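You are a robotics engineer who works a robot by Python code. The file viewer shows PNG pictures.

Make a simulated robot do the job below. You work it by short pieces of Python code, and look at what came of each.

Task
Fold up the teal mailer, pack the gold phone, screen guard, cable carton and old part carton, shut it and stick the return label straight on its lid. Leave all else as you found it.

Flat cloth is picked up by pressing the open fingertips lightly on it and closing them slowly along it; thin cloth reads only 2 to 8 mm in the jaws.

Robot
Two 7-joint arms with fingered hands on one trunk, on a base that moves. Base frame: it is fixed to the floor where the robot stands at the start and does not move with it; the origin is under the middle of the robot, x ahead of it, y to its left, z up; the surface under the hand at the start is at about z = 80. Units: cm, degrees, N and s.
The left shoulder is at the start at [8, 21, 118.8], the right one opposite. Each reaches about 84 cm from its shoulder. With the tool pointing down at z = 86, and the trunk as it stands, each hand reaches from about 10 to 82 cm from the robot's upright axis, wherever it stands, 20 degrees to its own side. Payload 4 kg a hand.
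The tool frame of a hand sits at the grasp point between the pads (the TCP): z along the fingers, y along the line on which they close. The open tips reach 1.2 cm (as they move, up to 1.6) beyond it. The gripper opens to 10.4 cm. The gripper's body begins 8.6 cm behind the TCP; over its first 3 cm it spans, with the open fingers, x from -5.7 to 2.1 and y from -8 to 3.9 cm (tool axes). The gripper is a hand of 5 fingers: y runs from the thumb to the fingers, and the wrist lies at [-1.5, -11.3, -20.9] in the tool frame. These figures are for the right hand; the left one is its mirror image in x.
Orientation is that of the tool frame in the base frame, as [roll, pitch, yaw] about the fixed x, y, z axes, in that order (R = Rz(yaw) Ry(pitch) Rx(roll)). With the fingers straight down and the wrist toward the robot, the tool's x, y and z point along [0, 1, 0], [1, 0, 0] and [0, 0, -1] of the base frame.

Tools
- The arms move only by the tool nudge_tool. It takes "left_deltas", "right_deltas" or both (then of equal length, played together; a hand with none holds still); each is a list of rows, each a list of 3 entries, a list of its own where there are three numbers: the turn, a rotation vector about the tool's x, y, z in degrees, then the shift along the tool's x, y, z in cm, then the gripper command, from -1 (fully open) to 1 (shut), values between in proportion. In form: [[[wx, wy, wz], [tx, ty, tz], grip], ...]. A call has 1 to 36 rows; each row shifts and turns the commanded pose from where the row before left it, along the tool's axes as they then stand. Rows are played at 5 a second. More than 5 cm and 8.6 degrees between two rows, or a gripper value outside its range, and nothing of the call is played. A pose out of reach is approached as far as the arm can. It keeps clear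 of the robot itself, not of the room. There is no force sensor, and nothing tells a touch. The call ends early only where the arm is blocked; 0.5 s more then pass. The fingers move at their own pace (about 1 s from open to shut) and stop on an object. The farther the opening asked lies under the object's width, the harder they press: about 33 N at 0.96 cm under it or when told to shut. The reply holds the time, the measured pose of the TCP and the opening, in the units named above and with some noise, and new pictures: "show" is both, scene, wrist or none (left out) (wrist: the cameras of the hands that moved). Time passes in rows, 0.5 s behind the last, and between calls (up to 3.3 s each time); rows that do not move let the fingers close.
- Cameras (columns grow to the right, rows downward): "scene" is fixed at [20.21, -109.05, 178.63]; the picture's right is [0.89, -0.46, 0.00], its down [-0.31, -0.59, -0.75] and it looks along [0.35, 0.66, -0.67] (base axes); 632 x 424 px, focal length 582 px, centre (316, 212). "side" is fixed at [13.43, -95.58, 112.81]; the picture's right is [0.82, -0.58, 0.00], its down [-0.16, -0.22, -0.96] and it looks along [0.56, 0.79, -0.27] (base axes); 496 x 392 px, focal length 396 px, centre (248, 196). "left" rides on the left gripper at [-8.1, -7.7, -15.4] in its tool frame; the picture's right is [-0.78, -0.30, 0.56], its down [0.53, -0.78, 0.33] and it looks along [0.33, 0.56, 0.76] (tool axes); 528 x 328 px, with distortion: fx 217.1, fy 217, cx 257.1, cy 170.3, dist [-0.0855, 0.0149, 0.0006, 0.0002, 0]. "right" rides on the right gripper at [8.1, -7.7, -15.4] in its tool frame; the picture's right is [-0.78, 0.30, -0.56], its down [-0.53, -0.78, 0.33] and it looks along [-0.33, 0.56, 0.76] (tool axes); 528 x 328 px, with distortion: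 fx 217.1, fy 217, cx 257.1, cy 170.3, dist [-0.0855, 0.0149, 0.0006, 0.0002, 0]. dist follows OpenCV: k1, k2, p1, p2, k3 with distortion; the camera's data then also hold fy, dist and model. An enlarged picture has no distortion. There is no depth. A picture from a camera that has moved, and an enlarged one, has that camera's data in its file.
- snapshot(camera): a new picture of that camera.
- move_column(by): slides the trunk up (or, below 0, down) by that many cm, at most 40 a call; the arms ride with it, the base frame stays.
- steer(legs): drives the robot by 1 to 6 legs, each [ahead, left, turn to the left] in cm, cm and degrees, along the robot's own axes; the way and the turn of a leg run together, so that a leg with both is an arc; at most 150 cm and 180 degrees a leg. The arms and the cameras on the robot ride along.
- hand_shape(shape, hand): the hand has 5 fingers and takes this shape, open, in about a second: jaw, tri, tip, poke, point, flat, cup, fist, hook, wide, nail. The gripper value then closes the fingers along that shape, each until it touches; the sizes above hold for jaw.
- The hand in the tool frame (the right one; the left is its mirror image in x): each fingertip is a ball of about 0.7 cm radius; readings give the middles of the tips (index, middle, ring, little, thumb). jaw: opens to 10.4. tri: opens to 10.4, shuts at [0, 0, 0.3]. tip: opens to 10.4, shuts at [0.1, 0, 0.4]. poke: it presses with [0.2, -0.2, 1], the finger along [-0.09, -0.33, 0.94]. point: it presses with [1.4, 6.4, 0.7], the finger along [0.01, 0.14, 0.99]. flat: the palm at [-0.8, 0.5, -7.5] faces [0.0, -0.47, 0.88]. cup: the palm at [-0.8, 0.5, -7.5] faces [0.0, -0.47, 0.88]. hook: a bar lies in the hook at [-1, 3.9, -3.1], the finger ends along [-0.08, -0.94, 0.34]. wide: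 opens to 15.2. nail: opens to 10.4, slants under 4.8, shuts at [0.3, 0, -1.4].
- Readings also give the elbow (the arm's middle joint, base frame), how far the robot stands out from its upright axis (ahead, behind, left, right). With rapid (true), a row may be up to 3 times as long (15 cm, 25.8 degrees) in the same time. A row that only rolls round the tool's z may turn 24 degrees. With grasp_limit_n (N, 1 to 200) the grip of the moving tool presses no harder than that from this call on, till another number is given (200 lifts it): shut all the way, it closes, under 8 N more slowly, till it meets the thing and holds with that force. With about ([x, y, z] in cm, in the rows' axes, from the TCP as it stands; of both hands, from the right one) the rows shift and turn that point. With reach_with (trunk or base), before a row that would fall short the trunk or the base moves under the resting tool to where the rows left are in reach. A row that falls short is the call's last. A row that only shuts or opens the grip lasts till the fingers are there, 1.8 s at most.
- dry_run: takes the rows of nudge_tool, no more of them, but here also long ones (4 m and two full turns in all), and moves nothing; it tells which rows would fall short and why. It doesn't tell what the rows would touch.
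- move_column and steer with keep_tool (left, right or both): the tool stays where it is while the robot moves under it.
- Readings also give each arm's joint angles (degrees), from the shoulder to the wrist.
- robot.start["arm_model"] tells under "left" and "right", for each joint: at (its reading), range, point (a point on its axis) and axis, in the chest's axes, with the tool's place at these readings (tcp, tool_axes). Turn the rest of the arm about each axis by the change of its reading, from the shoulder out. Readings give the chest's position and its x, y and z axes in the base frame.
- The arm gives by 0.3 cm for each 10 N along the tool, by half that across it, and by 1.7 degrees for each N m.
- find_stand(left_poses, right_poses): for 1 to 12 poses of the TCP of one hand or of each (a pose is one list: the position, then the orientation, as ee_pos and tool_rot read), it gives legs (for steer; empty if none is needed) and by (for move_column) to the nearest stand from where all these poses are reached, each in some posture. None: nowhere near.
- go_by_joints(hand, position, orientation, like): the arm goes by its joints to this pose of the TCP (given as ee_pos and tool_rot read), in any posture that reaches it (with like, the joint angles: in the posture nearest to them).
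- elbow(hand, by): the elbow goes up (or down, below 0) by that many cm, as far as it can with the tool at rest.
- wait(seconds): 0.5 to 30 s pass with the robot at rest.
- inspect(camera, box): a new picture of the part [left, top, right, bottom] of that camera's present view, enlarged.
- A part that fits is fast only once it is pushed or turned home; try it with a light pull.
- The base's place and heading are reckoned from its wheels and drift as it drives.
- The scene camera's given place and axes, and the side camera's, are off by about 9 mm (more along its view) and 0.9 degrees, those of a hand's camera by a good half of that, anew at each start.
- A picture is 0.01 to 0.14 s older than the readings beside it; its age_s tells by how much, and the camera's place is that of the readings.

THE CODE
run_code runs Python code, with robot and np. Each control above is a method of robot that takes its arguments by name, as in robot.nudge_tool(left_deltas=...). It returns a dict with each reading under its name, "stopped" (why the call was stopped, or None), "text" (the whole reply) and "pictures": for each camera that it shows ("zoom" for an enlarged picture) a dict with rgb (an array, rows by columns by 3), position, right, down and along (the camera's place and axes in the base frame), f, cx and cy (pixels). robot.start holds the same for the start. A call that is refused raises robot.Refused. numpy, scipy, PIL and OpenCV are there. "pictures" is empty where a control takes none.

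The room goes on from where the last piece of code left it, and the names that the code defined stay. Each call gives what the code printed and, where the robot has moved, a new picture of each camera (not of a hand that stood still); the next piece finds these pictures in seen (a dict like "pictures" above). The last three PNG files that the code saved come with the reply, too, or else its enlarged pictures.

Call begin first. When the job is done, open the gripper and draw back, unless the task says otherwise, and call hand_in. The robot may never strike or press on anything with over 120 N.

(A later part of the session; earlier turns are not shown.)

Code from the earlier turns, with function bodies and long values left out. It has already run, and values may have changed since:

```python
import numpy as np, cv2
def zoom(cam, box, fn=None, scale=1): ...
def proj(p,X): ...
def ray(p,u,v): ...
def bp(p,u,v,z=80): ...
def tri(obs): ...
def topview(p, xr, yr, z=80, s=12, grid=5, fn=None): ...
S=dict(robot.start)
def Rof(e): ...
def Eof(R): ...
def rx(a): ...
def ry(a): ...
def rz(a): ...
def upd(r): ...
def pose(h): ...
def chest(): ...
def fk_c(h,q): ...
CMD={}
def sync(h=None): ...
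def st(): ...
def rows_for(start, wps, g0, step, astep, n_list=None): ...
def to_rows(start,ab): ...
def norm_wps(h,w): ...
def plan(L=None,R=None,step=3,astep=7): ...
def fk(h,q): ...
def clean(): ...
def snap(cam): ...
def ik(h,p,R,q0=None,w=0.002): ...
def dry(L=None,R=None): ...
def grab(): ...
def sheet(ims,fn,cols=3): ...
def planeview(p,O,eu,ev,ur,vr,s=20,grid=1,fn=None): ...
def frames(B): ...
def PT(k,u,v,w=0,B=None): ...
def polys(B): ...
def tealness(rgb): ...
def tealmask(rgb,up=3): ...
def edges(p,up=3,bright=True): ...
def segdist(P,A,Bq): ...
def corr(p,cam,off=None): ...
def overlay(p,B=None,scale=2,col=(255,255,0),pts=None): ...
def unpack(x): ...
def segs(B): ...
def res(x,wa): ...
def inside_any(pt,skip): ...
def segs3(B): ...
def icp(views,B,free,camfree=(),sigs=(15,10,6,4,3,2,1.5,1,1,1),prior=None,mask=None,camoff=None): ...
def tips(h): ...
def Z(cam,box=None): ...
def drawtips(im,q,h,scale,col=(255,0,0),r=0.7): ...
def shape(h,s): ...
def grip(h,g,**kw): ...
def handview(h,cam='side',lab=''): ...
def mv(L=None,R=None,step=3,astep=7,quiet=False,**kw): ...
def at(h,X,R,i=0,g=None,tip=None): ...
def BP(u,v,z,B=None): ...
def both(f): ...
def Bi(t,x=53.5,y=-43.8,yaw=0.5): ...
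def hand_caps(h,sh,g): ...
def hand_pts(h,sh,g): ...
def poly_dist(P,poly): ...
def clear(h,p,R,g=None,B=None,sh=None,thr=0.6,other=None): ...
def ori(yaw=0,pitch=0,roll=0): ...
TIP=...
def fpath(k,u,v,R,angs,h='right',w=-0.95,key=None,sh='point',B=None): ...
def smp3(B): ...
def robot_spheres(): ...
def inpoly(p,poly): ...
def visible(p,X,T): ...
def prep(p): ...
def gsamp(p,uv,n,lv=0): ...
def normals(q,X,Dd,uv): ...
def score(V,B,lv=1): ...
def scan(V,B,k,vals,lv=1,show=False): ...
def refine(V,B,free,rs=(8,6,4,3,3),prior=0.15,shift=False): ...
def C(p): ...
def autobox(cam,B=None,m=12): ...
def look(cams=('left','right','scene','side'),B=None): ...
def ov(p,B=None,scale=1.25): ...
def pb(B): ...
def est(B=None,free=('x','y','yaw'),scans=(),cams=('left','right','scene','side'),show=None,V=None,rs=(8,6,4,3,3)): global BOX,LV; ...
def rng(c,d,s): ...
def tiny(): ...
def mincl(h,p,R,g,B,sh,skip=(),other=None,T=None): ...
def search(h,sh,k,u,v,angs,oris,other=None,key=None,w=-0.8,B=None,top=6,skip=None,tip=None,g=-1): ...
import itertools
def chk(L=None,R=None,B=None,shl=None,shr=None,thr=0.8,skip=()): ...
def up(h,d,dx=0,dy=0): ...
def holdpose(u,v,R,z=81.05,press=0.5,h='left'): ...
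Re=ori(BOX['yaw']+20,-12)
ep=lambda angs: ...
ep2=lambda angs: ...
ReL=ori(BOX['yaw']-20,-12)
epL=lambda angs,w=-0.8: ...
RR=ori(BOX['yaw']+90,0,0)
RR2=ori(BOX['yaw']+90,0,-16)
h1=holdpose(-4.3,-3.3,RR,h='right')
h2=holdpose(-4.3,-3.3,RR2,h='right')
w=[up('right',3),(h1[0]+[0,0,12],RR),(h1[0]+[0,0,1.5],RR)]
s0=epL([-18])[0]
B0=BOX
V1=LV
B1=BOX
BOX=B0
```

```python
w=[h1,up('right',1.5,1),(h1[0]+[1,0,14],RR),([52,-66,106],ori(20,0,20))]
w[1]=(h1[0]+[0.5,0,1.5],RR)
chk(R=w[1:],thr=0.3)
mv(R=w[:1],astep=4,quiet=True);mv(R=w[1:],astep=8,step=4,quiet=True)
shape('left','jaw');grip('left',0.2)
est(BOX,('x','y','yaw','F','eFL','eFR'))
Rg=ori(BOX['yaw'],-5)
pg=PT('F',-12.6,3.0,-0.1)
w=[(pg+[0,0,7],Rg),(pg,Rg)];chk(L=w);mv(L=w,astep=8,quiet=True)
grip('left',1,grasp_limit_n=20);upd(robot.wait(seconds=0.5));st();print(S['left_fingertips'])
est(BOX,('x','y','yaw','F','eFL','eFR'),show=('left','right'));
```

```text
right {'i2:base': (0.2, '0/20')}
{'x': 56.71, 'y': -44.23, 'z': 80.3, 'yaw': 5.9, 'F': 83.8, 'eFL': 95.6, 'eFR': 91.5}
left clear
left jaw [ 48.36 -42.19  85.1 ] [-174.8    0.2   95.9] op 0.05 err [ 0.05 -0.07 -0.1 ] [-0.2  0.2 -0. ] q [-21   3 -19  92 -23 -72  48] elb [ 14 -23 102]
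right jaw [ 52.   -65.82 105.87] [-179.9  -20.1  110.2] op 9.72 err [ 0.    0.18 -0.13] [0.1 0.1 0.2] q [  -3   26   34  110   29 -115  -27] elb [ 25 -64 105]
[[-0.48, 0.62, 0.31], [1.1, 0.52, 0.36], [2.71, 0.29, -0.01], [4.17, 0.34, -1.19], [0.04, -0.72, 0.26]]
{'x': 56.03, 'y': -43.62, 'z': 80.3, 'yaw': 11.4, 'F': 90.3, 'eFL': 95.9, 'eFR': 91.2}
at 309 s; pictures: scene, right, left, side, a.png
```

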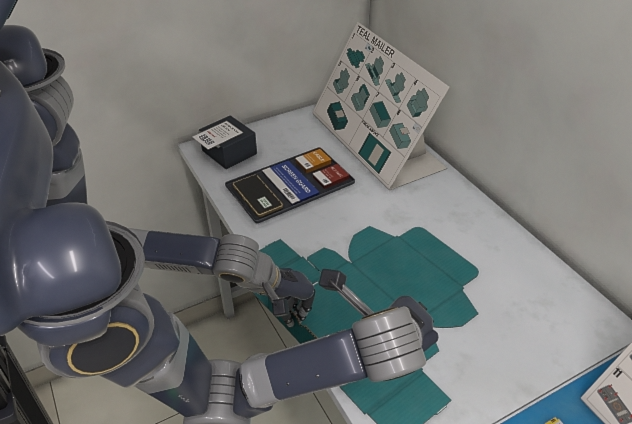

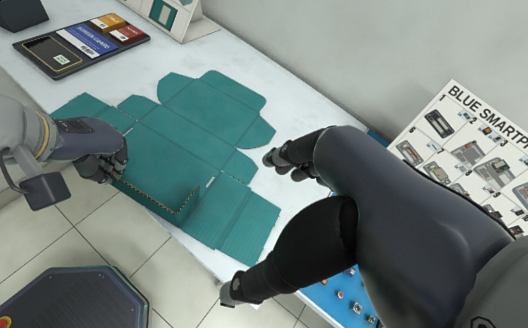

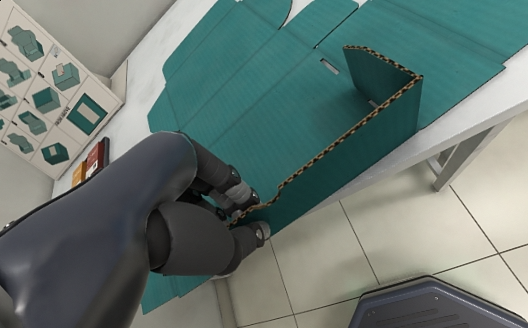

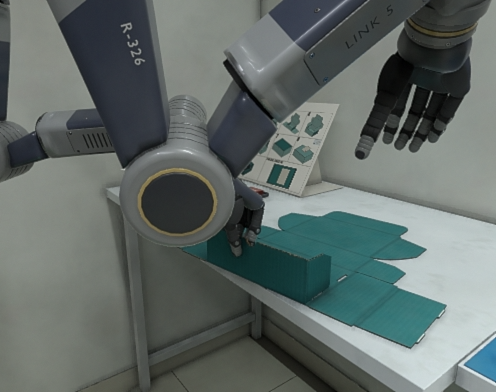

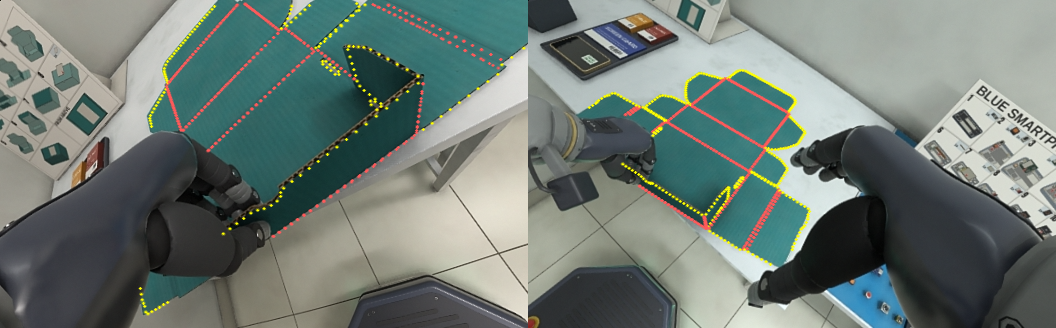

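```python
def rel(h): 
    Rb=rz(BOX['yaw']);return Rb.T@(CMD[h][0]-[BOX['x'],BOX['y'],0]),Rb.T@CMD[h][1]
def carry(rl,x,y,yaw,dz=0): return (np.array([x,y,dz])+rz(yaw)@rl[0],rz(yaw)@rl[1])
def turnpath(B0,x1,y1,yaw1,ts,uc=8.0):
    c0=np.array([B0['x'],B0['y'],0])+rz(B0['yaw'])@[uc,0,0];c1=np.array([x1,y1,0])+rz(yaw1)@[uc,0,0];out=[]
    for t in ts:
        yw=B0['yaw']+(yaw1-B0['yaw'])*t;c=c0+(c1-c0)*t-rz(yw)@[uc,0,0];out.append((c[0],c[1],yw))
    return out
rl=rel('left');B0=dict(BOX)
tp=turnpath(B0,57.5,-35.5,-90,np.linspace(0,1,11))
w=[carry(rl,*p,dz=0.2) for p in tp];dry(L=w)
mv(L=w[:6],step=1.2,astep=3.5)
est(dict(BOX,x=tp[5][0],y=tp[5][1],yaw=tp[5][2]),('x','y','yaw','F'),[('yaw',rng(tp[5][2],8,1))],show=('right','scene'));print(tp[5])
```

```text
every row is in reach
left jaw [ 50.82 -30.78  85.23] [-175.1    0.1   45.2] op 0.0 err [ 0.06  0.   -0.17] [-0.1 -0.  -0. ] q [  0   3   0  93  24 -72 -48] elb [ 14 -23 102]
right jaw [ 52.   -65.78 105.87] [-179.9  -20.1  110.2] op 9.72 err [ 0.    0.22 -0.13] [0.1 0.1 0.2] q [  -3   26   34  110   29 -115  -27] elb [ 25 -64 105]
{'x': 55.71, 'y': -36.59, 'z': 80.3, 'yaw': -27.2, 'F': 91.7, 'eFL': 95.9, 'eFR': 91.2}
(np.float64(54.493534273805686), np.float64(-37.70198930619828), np.float64(-39.292865994785785))
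at 319 s; pictures: scene, left, side, a.png
```

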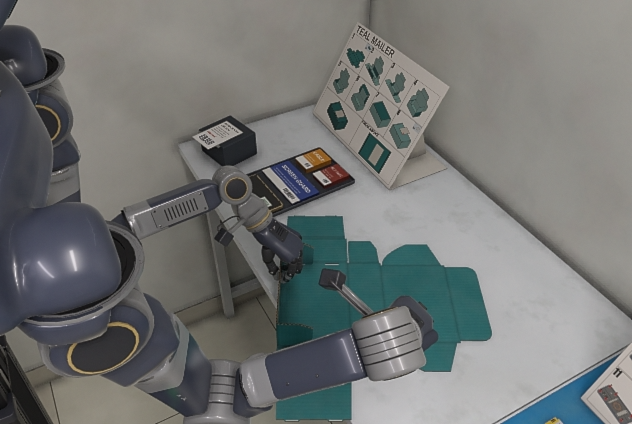

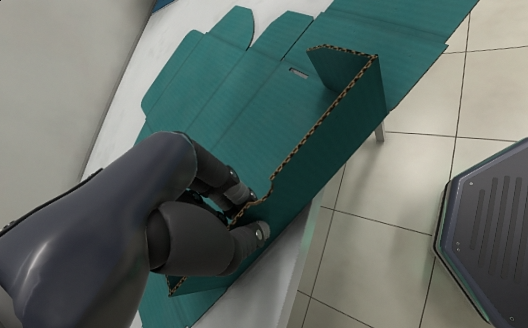

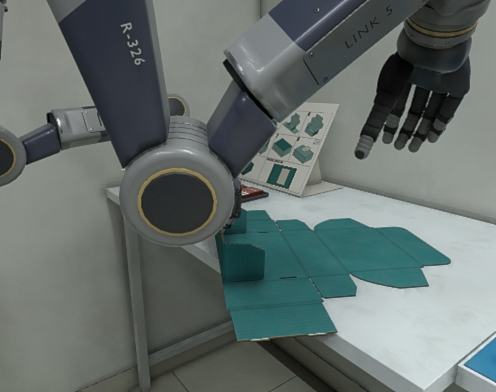

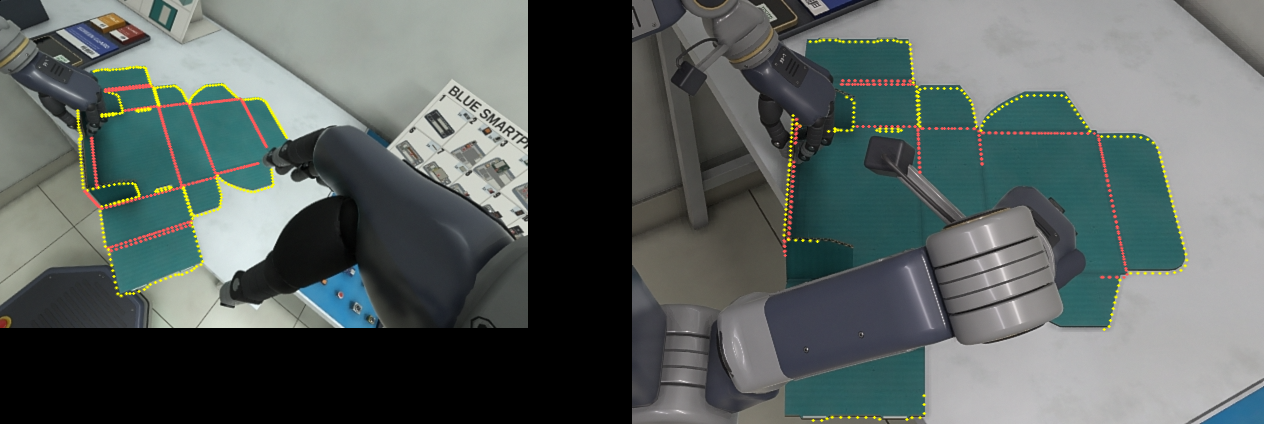

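```python
rl=rel('left');B0=dict(BOX)
tp=turnpath(B0,57.5,-35.5,-90,np.linspace(0,1,9))
w=[carry(rl,*p,dz=0) for p in tp];dry(L=w)
mv(L=w[1:6],step=1.2,astep=3.5,quiet=True)
est(dict(BOX,x=tp[5][0],y=tp[5][1],yaw=tp[5][2]),('x','y','yaw','F'),[('yaw',rng(tp[5][2],8,1))]);print(tp[5])
rl=rel('left');B0=dict(BOX)
tp=turnpath(B0,57.5,-35.5,-90,np.linspace(0,1,4))
w=[carry(rl,*p,dz=0) for p in tp]
mv(L=w[1:],step=1.2,astep=3.5)
est(dict(BOX,x=tp[-1][0],y=tp[-1][1],yaw=tp[-1][2]),('x','y','yaw','F'),[('yaw',rng(tp[-1][2],8,1))],show=('right','scene'));
```

```text
every row is in reach
{'x': 54.96, 'y': -34.8, 'z': 80.3, 'yaw': -79.3, 'F': 94.0, 'eFL': 95.9, 'eFR': 91.2}
(np.float64(56.29894038832315), np.float64(-34.94642521281392), np.float64(-66.44930106814985))
left jaw [ 59.98 -28.46  85.07] [-175.     0.2   -4.6] op 0.0 err [-0.07 -0.09 -0.33] [0.  0.2 0.1] q [   6   37   -4   50   34  -91 -100] elb [ 30 -21 107]
right jaw [ 52.02 -65.78 105.86] [-179.9  -20.1  110.2] op 9.72 err [ 0.02  0.22 -0.14] [0.1 0.1 0.2] q [  -3   26   34  110   29 -115  -27] elb [ 26 -64 105]
{'x': 57.14, 'y': -35.44, 'z': 80.3, 'yaw': -89.8, 'F': 92.8, 'eFL': 95.9, 'eFR': 91.2}
at 333 s; pictures: scene, left, side, a.png
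```

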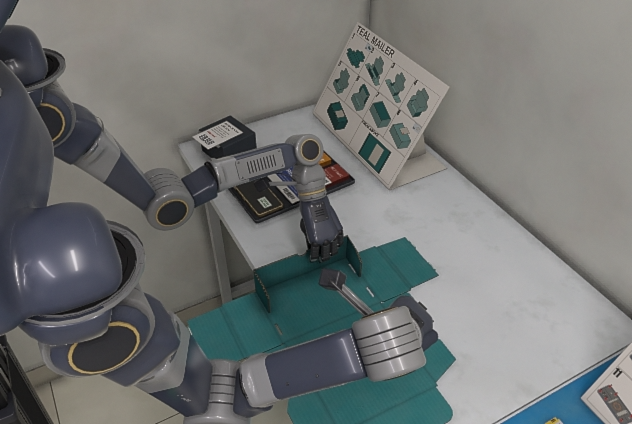

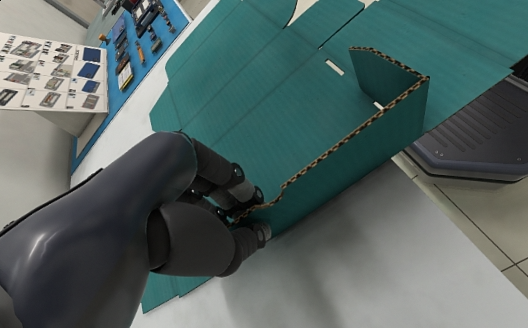

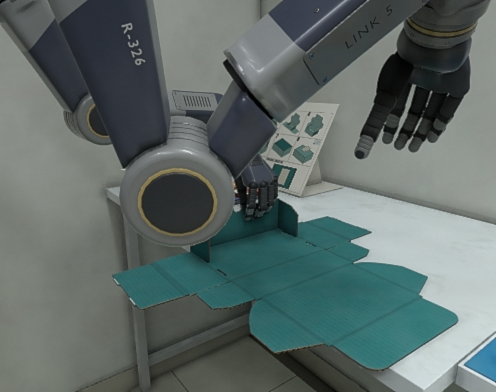

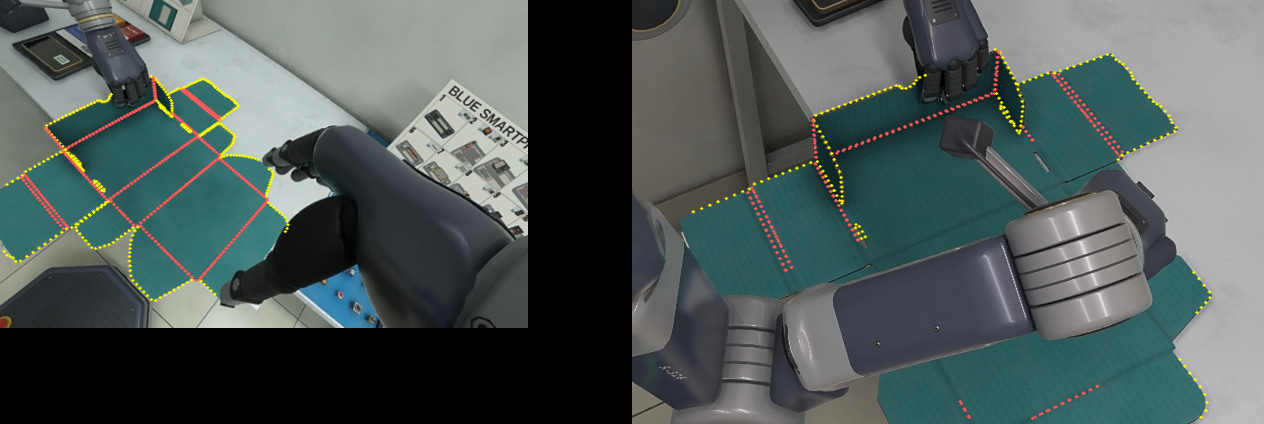

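```python
grip('left',0.2,grasp_limit_n=200);mv(L=up('left',8),quiet=True)
est(dict(BOX,F=86),('x','y','yaw','F','eFL','eFR'),[('F',rng(88,8,2))])
RL=ori(BOX['yaw'],0);hl=(BP(-1.9,-5.0,80.85),RL,0.0)
print(clear('left',*hl,B=dict(BOX,B=118),thr=0.8))
Bc=dict(BOX)
for angs in ((0,15),(30,45),(60,75),(90,118)):
    print(angs);search('right','point','B',13.6,-10.2,angs,itertools.product((0,15,30,45,60,75),(30,45,55,65,75),(0,-20,20)),other=hl+('jaw',),top=3,skip=[('i2','B'),('i1','B'),('i2','eBR'),('i1','eBR')])
tiny()
```

```text
{'x': 56.64, 'y': -35.32, 'z': 80.3, 'yaw': -90.6, 'F': 92.8, 'eFL': 95.2, 'eFR': 92.9}
{'i2:base': -0.6, 'm1:base': 0.6, 'i1:base': 0.6, 'm2:base': -0.6, 't2:base': -0.5, 'r2:base': -0.2, 't1:F': 0.5, 't0:F': 0.0, 'm0:lid': 0.5, 'r0:lid': 0.7, 'i0:lid': 0.7, 'palm:lid': 0.7, 'i2:table': -0.3, 'm2:table': -0.3, 't2:table': -0.3, 'r2:table': 0.1}
(0, 15)
((0.3, 'i0:DR', 0), (15, 75, 20))
((0.2, 'i0:eBR', 0), (0, 75, 20))
((0.2, 'i0:eBR', 0), (30, 75, -20))
(30, 45)
((0.9, 'i0:eBR', 30), (0, 75, 20))
((0.9, 'i2:lid', 30), (45, 75, -20))
((0.8, 'i2:lid', 30), (15, 75, 20))
(60, 75)
((0.9, 'i2:lid', 60), (0, 75, 20))
((0.9, 'i2:lid', 60), (15, 65, 20))
((0.9, 'i2:lid', 60), (15, 75, 20))
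(90, 118)
((0.9, 'i2:lid', 90), (30, 30, 20))
((0.9, 'i2:lid', 90), (30, 45, 0))
((0.9, 'i2:lid', 90), (30, 45, 20))
at 341 s; pictures: scene, left, side, a.png
```

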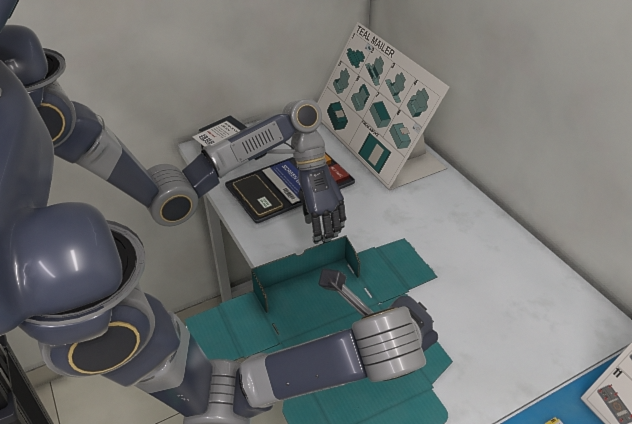

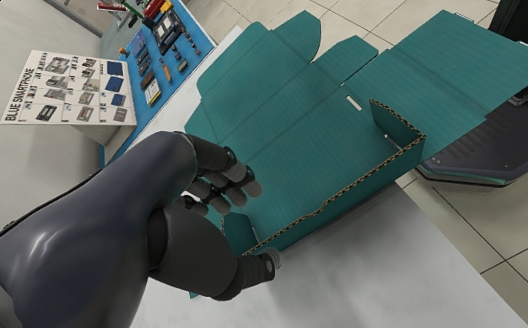

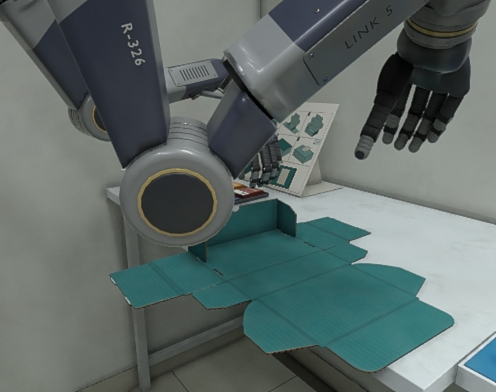

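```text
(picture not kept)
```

```python
r=upd(robot.move_column(by=-7,keep_tool='both'));st();sync()
shape('right','point')
def interp_ori(keys,a):
    A=sorted(keys);return ori(*[np.interp(a,A,[keys[k][i] for k in A]) for i in range(3)])
KB={0:(12,63,10),30:(15,63,10),60:(25,56,5),90:(40,45,0),118:(45,40,0)}
def bpath(angs,u=13.6,v=-10.2,w=-0.8): return [at('right',PT('B',u,v,w,dict(BOX,B=a)),interp_ori(KB,a),tip=TIP['point','right']) for a in angs]
hl=(BP(-1.4,-5.0,80.85),RL,0.0)
for a,w in zip((0,15,30,60,90,115),bpath((0,15,30,60,90,115))): print(a,clear('right',*w,B=dict(BOX,B=a),sh='point',other=hl,thr=0.4))
R0=interp_ori(KB,0);tp_=TIP['point','right']
pre=[at('right',BP(22,-27,98),ori(12,35,10),tip=tp_),at('right',BP(18,-23,84),ori(12,50,10),tip=tp_),at('right',BP(17,-22,77),R0,tip=tp_),at('right',BP(13.6,-10.4,76.8),R0,tip=tp_)]
chk(R=pre);dry(R=pre+bpath((0,30,60,90,115)))
wl=[(hl[0]+[0,0,12],RL,0.0),(hl[0]+[0,0,1.5],RL,0.0)];chk(L=wl,thr=0.4);dry(L=wl)
tiny()
```

```text
left jaw [ 59.95 -28.47  93.37] [-174.9   -0.1   -4.6] op 4.11 err [-0.1  -0.1  -0.03] [ 0.1 -0.1  0.1] q [   5   44   -1   69   35 -113  -86] elb [ 33 -21 102]
right jaw [ 52.24 -66.01 105.74] [179.9 -20.  110.1] op 9.72 err [ 0.24 -0.01 -0.26] [ 0.  -0.1  0.1] q [  26   34   -1  112   45 -118   -6] elb [ 28 -71 100]
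0 {'i2:B': -0.1, 'i1:B': -0.2, 'i2:eBR': -0.1, 'i1:eBR': -0.5, 'i0:eBR': -0.4, 'i1:DR': 0.2, 'm0:DR': -0.6, 'l1:DR': 0.4, 'palm:DR': -0.8, 'i0:DR': 0.2, 'l0:DR': -0.7, 'r0:DR': -1.0}
15 {'i2:B': -0.2, 'i1:B': -0.1, 'i2:eBR': 0.0, 'i1:eBR': -0.1, 'i0:eBR': -0.0, 'i1:DR': 0.3, 'm0:DR': 0.2, 'i0:DR': 0.4}
30 {'i2:B': -0.1, 'i1:B': 0.1, 'i2:eBR': 0.2, 'i1:eBR': 0.1}
60 {'i2:B': -0.1, 'i1:B': 0.3, 'i2:eBR': 0.3, 'i1:eBR': 0.3}
90 {'i2:B': -0.2}
115 {'i2:B': -0.2}
right clear
right hand would fall short: row 1, 2, 3, 4, 5, 6, 7, 8, 9 (row 1: the arm would meet the robot's body; short by 14.8 cm and 19.0 degrees; another posture of the arm reaches the last pose; with reach_with the robot looks for a place from which the rows are in reach)
left clear
every row is in reach
at 347 s; pictures: scene, right, side, a.png
```

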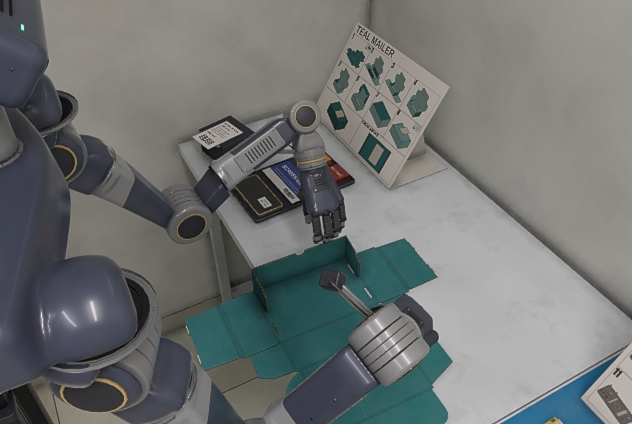

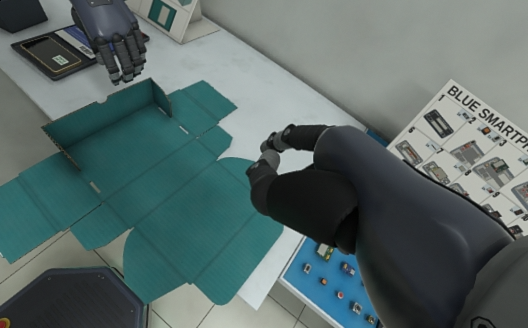

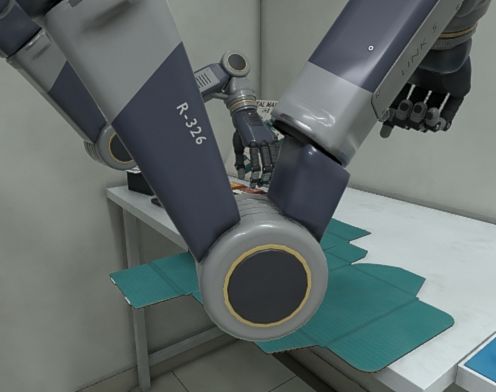

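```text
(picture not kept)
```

```python
pre=[at('right',[48,-74,98],ori(12,20,10),tip=tp_),at('right',[41,-73,88],ori(15,45,10),tip=tp_),at('right',[38.5,-70,76.5],R0,tip=tp_),at('right',[40,-55,76.5],R0,tip=tp_),at('right',BP(13.6,-10.4,76.8),R0,tip=tp_)]
chk(R=pre);dry(R=pre+bpath((0,30,60,90,115)))
q=None
for w in pre+bpath((0,30,60,90,115)):
    q,e=ik('right',w[0],w[1],q);print(q.round(),round(e,2),fk('right',q)[2][[3,5]].round().tolist())
```

```text
right clear
every row is in reach
[ 45.  -3.  18. 120.  60. -98. -52.] 0.0 [[14.0, -63.0, 96.0], [27.0, -85.0, 111.0]]
[  56.  -14.   23.   86.   86. -100. -102.] 0.0 [[12.0, -57.0, 97.0], [17.0, -86.0, 90.0]]
[  72.    4.   28.   26.   68. -113. -147.] 0.0 [[17.0, -65.0, 96.0], [14.0, -82.0, 71.0]]
[  84.  -18.   -1.   39.   82. -105. -155.] 0.0 [[15.0, -54.0, 98.0], [16.0, -67.0, 71.0]]
[  96.  -24.  -20.   38.   84.  -96. -159.] 0.0 [[17.0, -51.0, 99.0], [22.0, -60.0, 71.0]]
[  94.  -30.  -17.   50.   83.  -96. -154.] 0.0 [[17.0, -49.0, 101.0], [22.0, -60.0, 74.0]]
[  92.  -35.  -17.   61.   82.  -97. -147.] 0.0 [[16.0, -47.0, 102.0], [23.0, -61.0, 77.0]]
[  89.  -42.  -17.   79.   75.  -93. -138.] 0.0 [[15.0, -44.0, 105.0], [24.0, -62.0, 83.0]]
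[  85.  -46.  -25.   94.   60.  -88. -128.] 0.0 [[13.0, -43.0, 106.0], [28.0, -63.0, 89.0]]
[  84.  -48.  -30.   96.   54.  -84. -125.] 0.0 [[13.0, -42.0, 107.0], [29.0, -62.0, 91.0]]
at 347 s; pictures: scene, side
```

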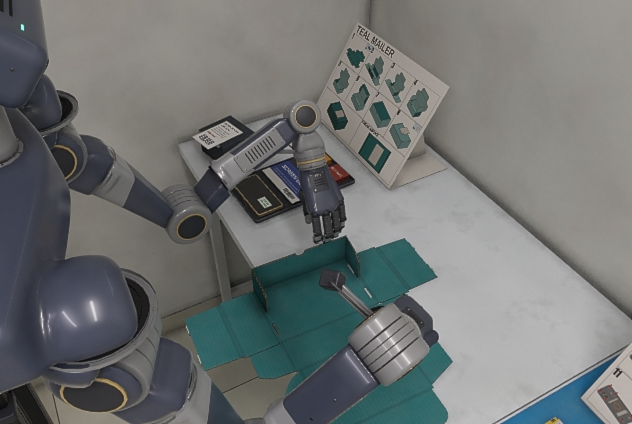

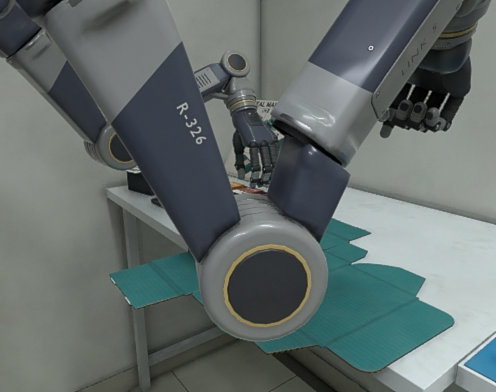

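```python
hl=(BP(-1.4,-5.0,80.85),RL,0.0)
mv(L=[(hl[0]+[0,0,12],RL,0.0),(hl[0]+[0,0,1.5],RL,0.0)],quiet=True);mv(L=hl,quiet=True);print(tips('left')[:,2])
pre=[at('right',[60,-68,98],ori(0,0,0),tip=tp_),at('right',[56,-68,92],ori(0,30,0),tip=tp_),at('right',[46,-69,88],ori(0,45,0),tip=tp_),at('right',[41,-69,86],ori(0,50,0),tip=tp_),at('right',[40,-68,76.5],ori(0,63,0),tip=tp_)]
chk(R=pre);dry(R=pre)
for w in pre: mv(R=w,astep=8,step=4,quiet=True);print(np.round(S['right_joint angles']),S['right_elbow'])
tiny()
```

```text
[81.08 80.99 81.43 82.63 81.1 ]
right clear
every row is in reach
[ 23.  19. -13. 118.  10. -99.  -5.] [21.39, -68.88, 96.93]
[ 23. -25.  -1. 117.  40. -32. -44.] [0.5, -59.63, 99.67]
[-32. -51.  15. 101.  40.  34. -19.] [-7.08, -78.31, 108.38]
[-32. -53.   8.  90.  35.  52. -15.] [-7.06, -78.65, 108.9]
[-36. -25.   9.  40.  28.  86.  -4.] [2.15, -73.61, 99.52]
at 357 s; pictures: scene, right, left, side, a.png
```

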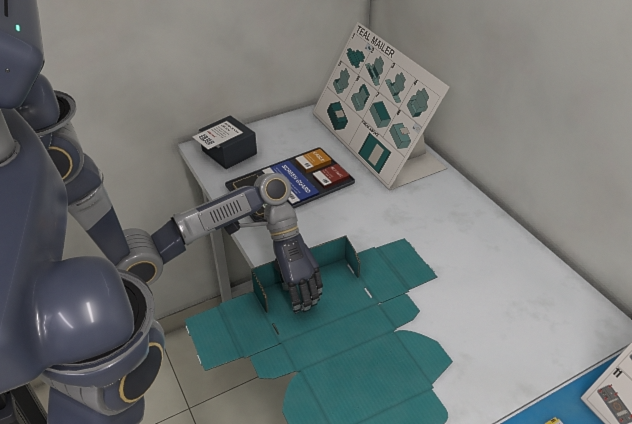

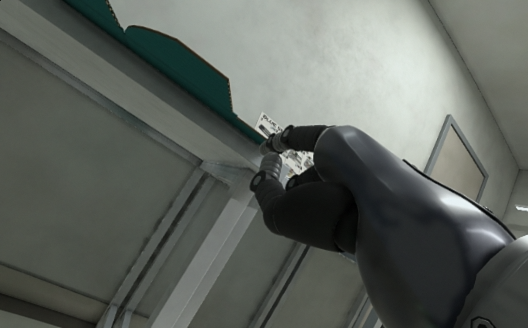

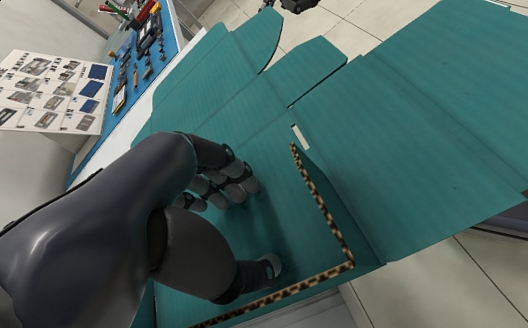

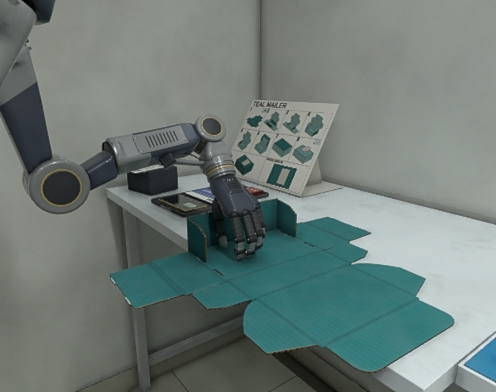

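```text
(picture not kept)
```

```python
est(BOX,('x','y','yaw','F'))
w=[at('right',[40,-55,76.5],R0,tip=tp_),at('right',BP(13.6,-10.4,76.8),R0,tip=tp_)];chk(R=w);dry(R=w+bpath((0,30,60,90,115)))
mv(R=w,quiet=True);print(tips('right')[0])
mv(R=bpath(range(-10,51,10)),step=1.0,astep=4)
est(dict(BOX,B=50),('x','y','yaw','B','lid','tuck','eBR','DR'),[('B',rng(50,12,2)),('lid',rng(-5,20,2)),('B',rng(50,12,2)),('eBR',rng(10,20,4))],show=('scene','side'));
```

```text
{'x': 56.57, 'y': -35.3, 'z': 80.3, 'yaw': -90.6, 'F': 92.3, 'eFL': 95.2, 'eFR': 92.9}
right clear
every row is in reach
[ 45.82 -48.54  77.58]
left jaw [ 51.89 -33.92  81.51] [179.8  -0.2  -0.9] op 5.28 err [ 0.17 -0.03  0.66] [-0.2 -0.2 -0.3] q [  1  20   0  78  38 -97 -88] elb [ 22 -23  97]
right point [ 43.65 -49.54  79.58] [122.2  -3.8 117.3] op 0.0 err [-0.29  0.01  0.08] [-0.1  0.8 -0. ] q [-48 -27   7  74  20  50  -8] elb [  4 -77 100]
{'x': 56.48, 'y': -35.22, 'z': 80.3, 'yaw': -90.6, 'F': 92.3, 'B': 52.6, 'lid': 1.4, 'tuck': -0.4, 'eFL': 95.2, 'eFR': 92.9, 'eBR': 0.4, 'DR': 1.2}
at 363 s; pictures: scene, right, side, a.png
```

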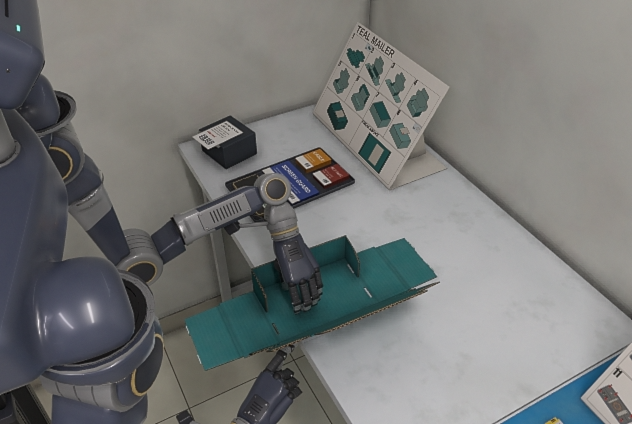

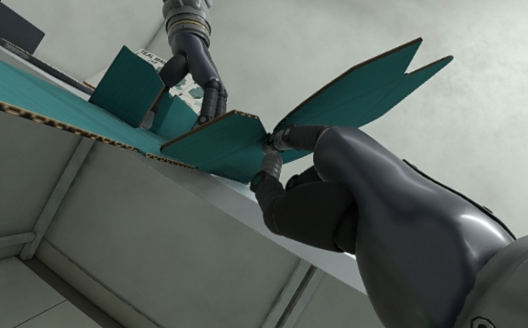

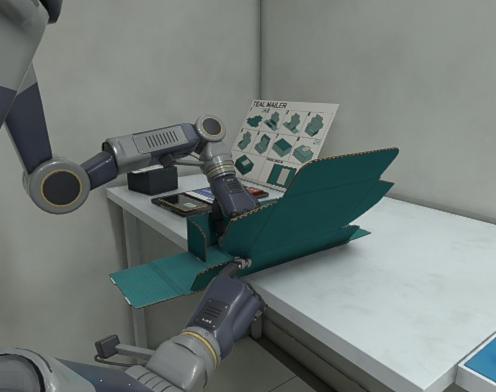

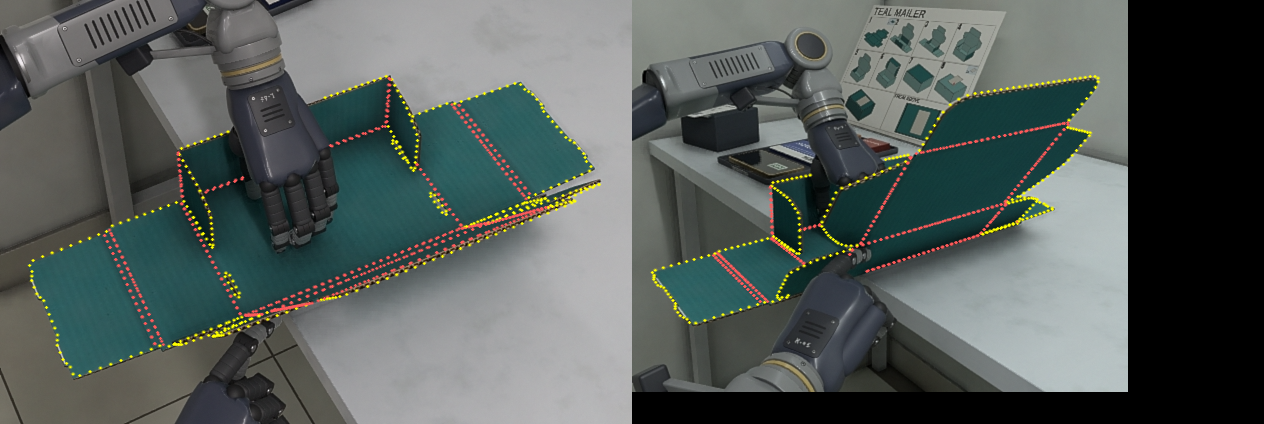

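```python
BOX.update(lid=0,tuck=0,eBR=0,DR=0)
mv(R=bpath([60,70,80,90,100,108,114]),step=1.0,astep=4)
B0=BOX
est(dict(BOX,B=116),('x','y','yaw','B','lid','tuck'),[('B',rng(116,12,2)),('lid',rng(0,10,2))]);V1=LV;B1=BOX
mv(R=bpath([105,95,85,75,65,55,45]),step=1.2,astep=5,quiet=True)
est(dict(BOX,B=70),('x','y','yaw','B','lid','tuck'),[('B',rng(70,26,2)),('lid',rng(0,10,2))])
sheet([ov(V1[3],B1,1),ov(LV[3],BOX,1)],'a.png',2)
```

```text
left jaw [ 51.87 -33.91  81.48] [179.8  -0.1  -1. ] op 4.95 err [ 0.15 -0.02  0.63] [-0.2 -0.1 -0.4] q [  1  20   0  78  38 -97 -88] elb [ 22 -23  97]
right point [ 43.69 -45.04  82.68] [139.1  -0.5 134.4] op 0.0 err [-0.33  0.06  0.18] [0.5 0.2 0.1] q [-68 -33  23  97  11  12   2] elb [  7 -81 101]
{'x': 56.48, 'y': -35.34, 'z': 80.3, 'yaw': -91.2, 'F': 92.3, 'B': 113.5, 'lid': -2.3, 'tuck': 2.5, 'eFL': 95.2, 'eFR': 92.9}
{'x': 56.48, 'y': -35.19, 'z': 80.3, 'yaw': -91.1, 'F': 92.3, 'B': 67.0, 'lid': -2.2, 'tuck': 2.1, 'eFL': 95.2, 'eFR': 92.9}
at 367 s; pictures: scene, left, side, a.png
```

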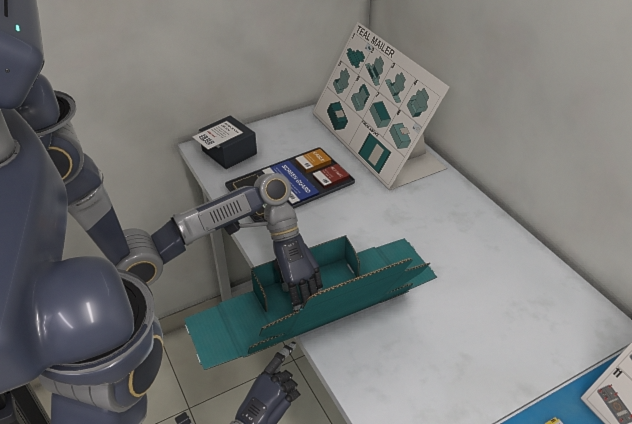

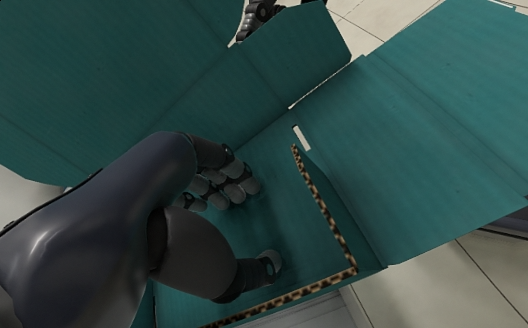

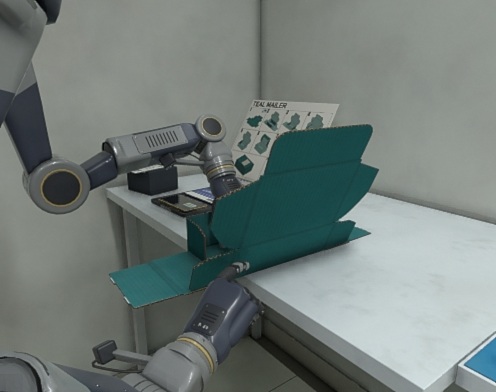

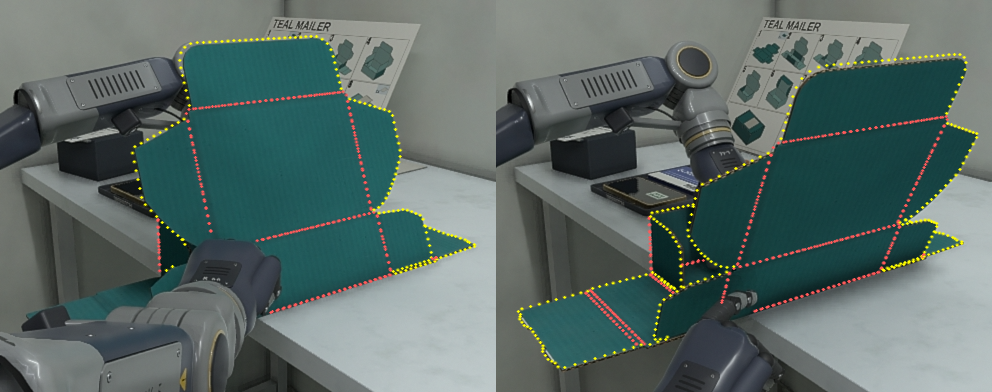

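```python
BOX.update(B=66,lid=0,tuck=0)
RL=ori(BOX['yaw'],-1.5);hl2=(BP(-9.0,-5.2,81.0),RL,-1)
print(clear('left',*hl2,B=dict(BOX,B=138),thr=1.2))
search('right','point','B',13.3,-9.0,(100,120,137),itertools.product((45,60,75),(25,35,45),(0,-20,20)),other=hl2+('jaw',),top=6,skip=[('i2','B'),('i1','B'),('i2','lid')])
wl=[up('left',1.5),up('left',10),(hl2[0]+[0,0,10],RL,-1),(hl2[0]+[0,0,1.5],RL,-1)];chk(L=wl,thr=0.5);dry(L=wl)
mv(L=wl,quiet=True);mv(L=hl2);print(tips('left')[:,2])
est(BOX,('x','y','yaw','B','F'),show=('side','left'));
```

```text
{'i2:base': -0.5, 'm1:base': 0.7, 'i1:base': 0.7, 'm2:base': -0.5, 'r1:base': 1.1, 'r2:base': -0.1, 'm0:F': 1.2, 'palm:F': 0.4, 'i0:F': 1.0, 'l0:F': 0.8, 'r0:F': 0.9, 'palm:lid': 1.1, 'wrist:tuck': -0.7, 'i2:table': -0.3, 'm1:table': 1.0, 'i1:table': 1.0, 'm2:table': -0.3, 't2:table': 0.1, 'r2:table': 0.1}
((1.6, 'i1:eBR', 137), (60, 45, 0))
((1.6, 'i2:eBR', 120), (60, 45, 20))
((1.6, 'i1:lid', 100), (75, 45, 0))
((1.5, 'i1:lid', 100), (45, 35, 20))
((1.5, 'i1:lid', 100), (60, 35, 20))
((1.5, 'i1:lid', 100), (75, 35, 0))
left clear
every row is in reach
left jaw [ 51.93 -26.19  81.58] [-179.4   -0.3   -1. ] op 9.64 err [0.41 0.02 0.58] [-0.9 -0.3  0.1] q [  13   22   -2   76   37 -103  -96] elb [ 23 -21  97]
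right point [ 43.32 -49.63  79.27] [120.6  -3.9 116.7] op 0.0 err [-0.46  0.09  0.25] [-0.   0.3  0.2] q [-45 -26   6  72  19  53  -7] elb [  4 -76 100]
[81.24 81.11 81.48 83.4  81.57]
{'x': 56.44, 'y': -35.25, 'z': 80.3, 'yaw': -91.1, 'F': 92.2, 'B': 66.1, 'eFL': 95.2, 'eFR': 92.9}
at 374 s; pictures: scene, left, side, a.png
```

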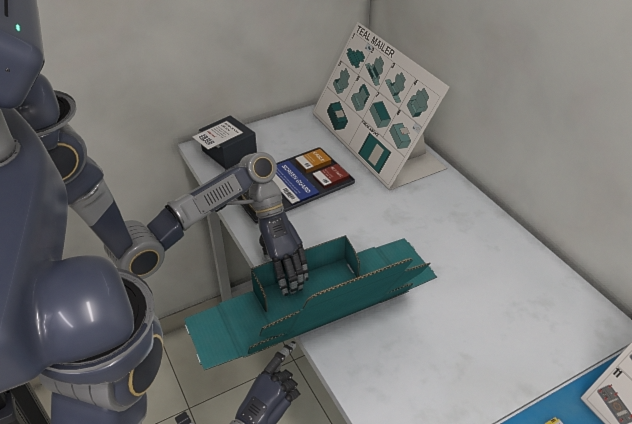

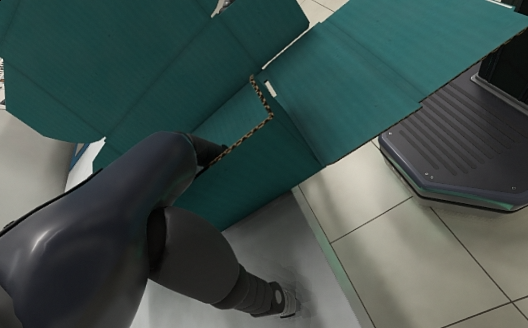

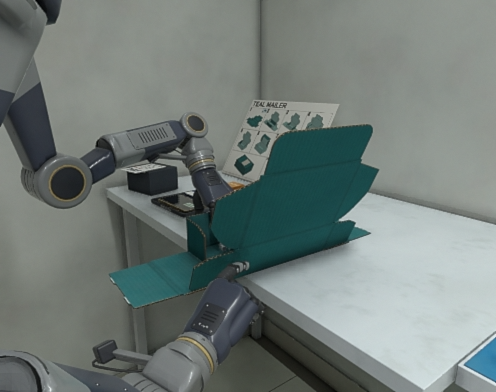

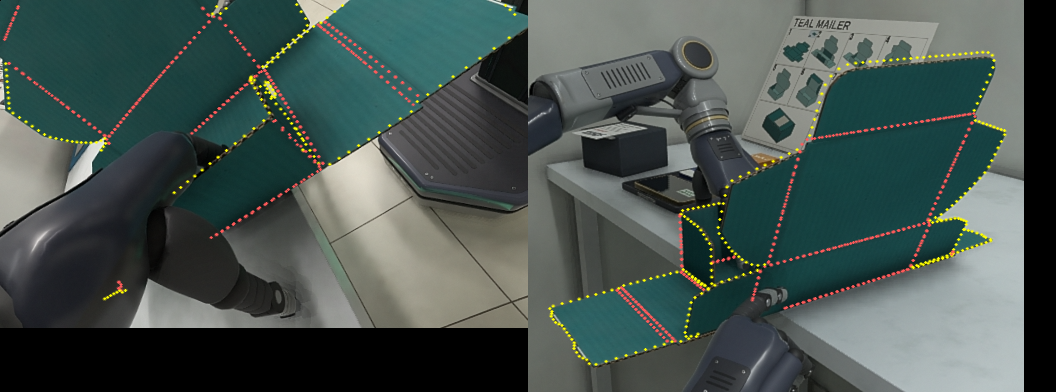

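```python
KB={0:(12,63,10),30:(15,63,10),60:(25,56,5),90:(40,45,0),118:(50,42,0),140:(58,42,5)}
bp2=lambda angs:bpath(angs,u=13.5,v=-9.6,w=-0.75)
dry(R=bp2([60,90,118,137]))
mv(R=bp2([55,65,75,85,95,105,115,123,130,135]),step=1.0,astep=4)
est(dict(BOX,B=134),('x','y','yaw','B','lid','tuck'),[('B',rng(134,10,2)),('lid',rng(-2,10,2))]);V1=LV;B1=BOX
mv(R=bp2([125,115,105,95,85,75,65]),step=1.2,astep=5,quiet=True)
est(dict(BOX,B=88),('x','y','yaw','B','lid','tuck'),[('B',rng(86,16,2)),('lid',rng(0,10,2))])
sheet([ov(V1[3],B1,1),ov(LV[3],BOX,1)],'a.png',2)
```

```text
every row is in reach
left jaw [ 51.94 -26.15  81.59] [-179.8   -0.2   -1. ] op 9.68 err [0.42 0.06 0.59] [-1.3 -0.2  0.1] q [  13   22   -2   76   38 -103  -97] elb [ 23 -21  97]
right point [ 45.28 -43.34  81.53] [137.6  -3.4 148.8] op 0.0 err [-0.29  0.09  0.29] [0.6 0.3 0. ] q [-102  -38   44   86    4   22   25] elb [ 17 -85 103]
{'x': 56.4, 'y': -35.34, 'z': 80.3, 'yaw': -91.2, 'F': 92.2, 'B': 130.9, 'lid': -2.7, 'tuck': 1.6, 'eFL': 95.2, 'eFR': 92.9}
{'x': 56.49, 'y': -35.38, 'z': 80.3, 'yaw': -91.1, 'F': 92.2, 'B': 86.6, 'lid': -1.1, 'tuck': -1.0, 'eFL': 95.2, 'eFR': 92.9}
at 389 s; pictures: scene, right, side, a.png
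```

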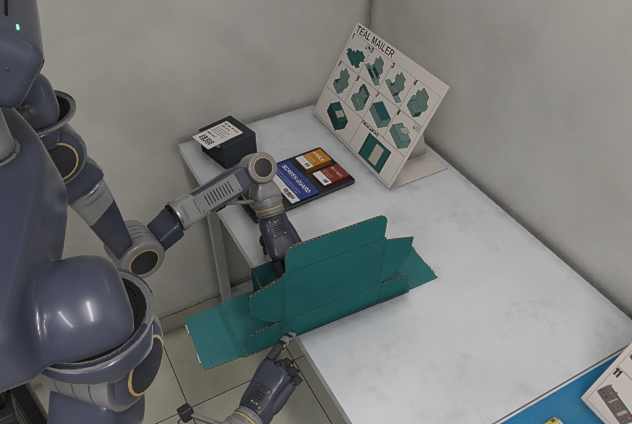

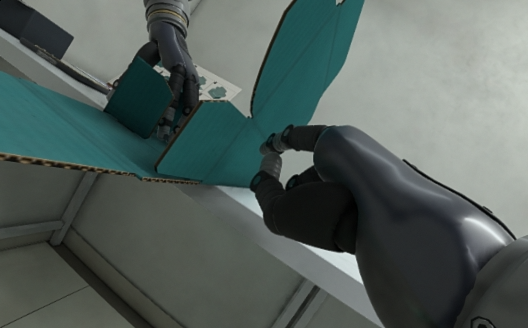

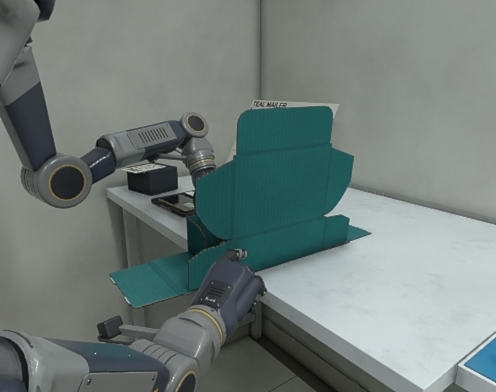

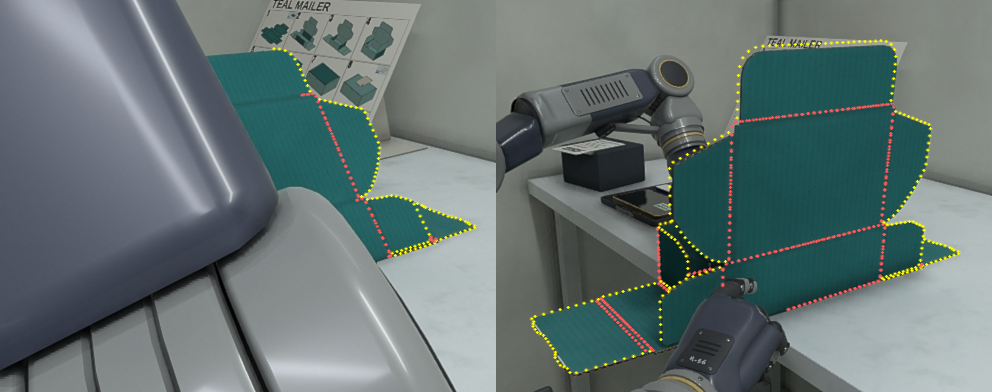

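```python
BOX.update(lid=-1,tuck=0)
RL=ori(BOX['yaw'],0);hl3=(BP(3.7,0.5,80.85),RL,0.55)
print(clear('left',*hl3,thr=0.5))
for angs in ((-15,0,20),(45,70),(90,110,127)):
    print(angs);search('right','point','eBR',12.8,-16.2,angs,itertools.product((-20,0,20,40),(20,30,40,50),(0,-20,20)),other=hl3+('jaw',),top=5)
```

```text
{'i2:base': -0.6, 'm2:base': -0.6, 't2:base': -0.5, 'r2:base': -0.2, 'm0:B': 0.1, 'i0:B': 0.3, 'm0:lid': 0.1, 'r0:lid': 0.5, 'i0:lid': 0.3, 'i2:table': -0.3, 'm2:table': -0.3, 't2:table': -0.3, 'r2:table': 0.1}
(-15, 0, 20)
((2.3, 't2:eBR', -15), (40, 20, 20))
((2.3, 't2:eBR', -15), (40, 40, 20))
((2.3, 't2:eBR', -15), (40, 50, 20))
((2.2, 't2:eBR', -15), (40, 30, 20))
((1.7, 't2:eBR', -15), (40, 20, 0))
(45, 70)
((2.8, 'r0:DR', 70), (20, 40, 0))
((2.7, 'm0:DR', 70), (0, 30, 20))
((2.7, 't0:IR', 45), (0, 40, 20))
((2.6, 'i0:DR', 70), (20, 40, 20))
((2.4, 'i0:eBR', 45), (0, 40, 0))
(90, 110, 127)
((1.9, 'l0:DR', 127), (-20, 40, 0))
((1.8, 'r0:eBR', 127), (-20, 40, 20))
((1.4, 't2:eFR', 127), (-20, 20, -20))
((1.4, 't0:SR', 127), (-20, 50, 0))
((1.4, 'r0:eBR', 127), (0, 50, 0))
at 389 s; pictures: none, as the robot has not moved
```

```python
KE={-20:(38,38,10),20:(35,38,10),55:(15,40,5),90:(-5,42,0),130:(-12,43,0)}
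def epath(k,u,v,angs,keys,h='right',w=-0.8,sh='point'): return [at(h,PT(k,u,v,w,dict(BOX,**{k:a})),interp_ori(keys,a),tip=TIP[sh,h]) for a in angs]
wl=[up('left',1.5),up('left',10),(BP(0.5,0.5,91),RL,0.55),(BP(1.5,0.5,83),RL,0.55),(hl3[0]+[0,0,1.2],RL,0.55)];chk(L=wl,thr=0.5);dry(L=wl)
mv(L=wl,quiet=True);mv(L=hl3,quiet=True);print(tips('left')[:,2])
est(BOX,('x','y','yaw','B','F','lid'))
A=[-22,0,20,45,70,90,110,125];P=epath('eBR',12.8,-16.2,A,KE)
for a,w in zip(A,P): print(a,mincl('right',w[0],w[1],-1,dict(BOX,eBR=max(a,0)),'point',[('i2','eBR'),('i1','eBR')],hl3+('jaw',)))
chk(R=P[:1]);dry(R=P)
mv(R=P[:1]);
est(BOX,('x','y','yaw','B','F','lid'),show=('side','right'));
```

```text
left {'m0:lid': (0.2, '18/19')}
every row is in reach
[81.08 81.06 81.46 82.76 81.22]
{'x': 56.36, 'y': -36.5, 'z': 80.3, 'yaw': -91.8, 'F': 95.0, 'B': 88.1, 'lid': -3.6, 'eFL': 95.2, 'eFR': 92.9}
-22 (4.0, 'i2:B')
0 (2.5, 't2:eBR')
20 (2.9, 'i0:eBR')
45 (3.0, 'i0:eBR')
70 (2.8, 't0:IR')
90 (2.3, 'i2:eFR')
110 (2.1, 'i1:eFR')
125 (1.6, 'l0:DR')
right clear
every row is in reach
left jaw [ 57.03 -38.96  81.47] [179.9  -0.3  -1. ] op 2.45 err [0.12 0.08 0.62] [-0.1 -0.3  0.1] q [ -3  30  -5  64  39 -89 -83] elb [ 27 -24  99]
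right point [ 37.58 -50.12  82.03] [141.6  -8.2 134.4] op 9.62 err [-0.36  0.01  0.18] [0.2 0.3 0.2] q [-64 -46  18 100   8  20  14] elb [  4 -86 106]
{'x': 56.28, 'y': -36.86, 'z': 80.3, 'yaw': -90.1, 'F': 92.4, 'B': 85.9, 'lid': -2.1, 'eFL': 95.2, 'eFR': 92.9}
at 397 s; pictures: scene, right, left, side, a.png
```

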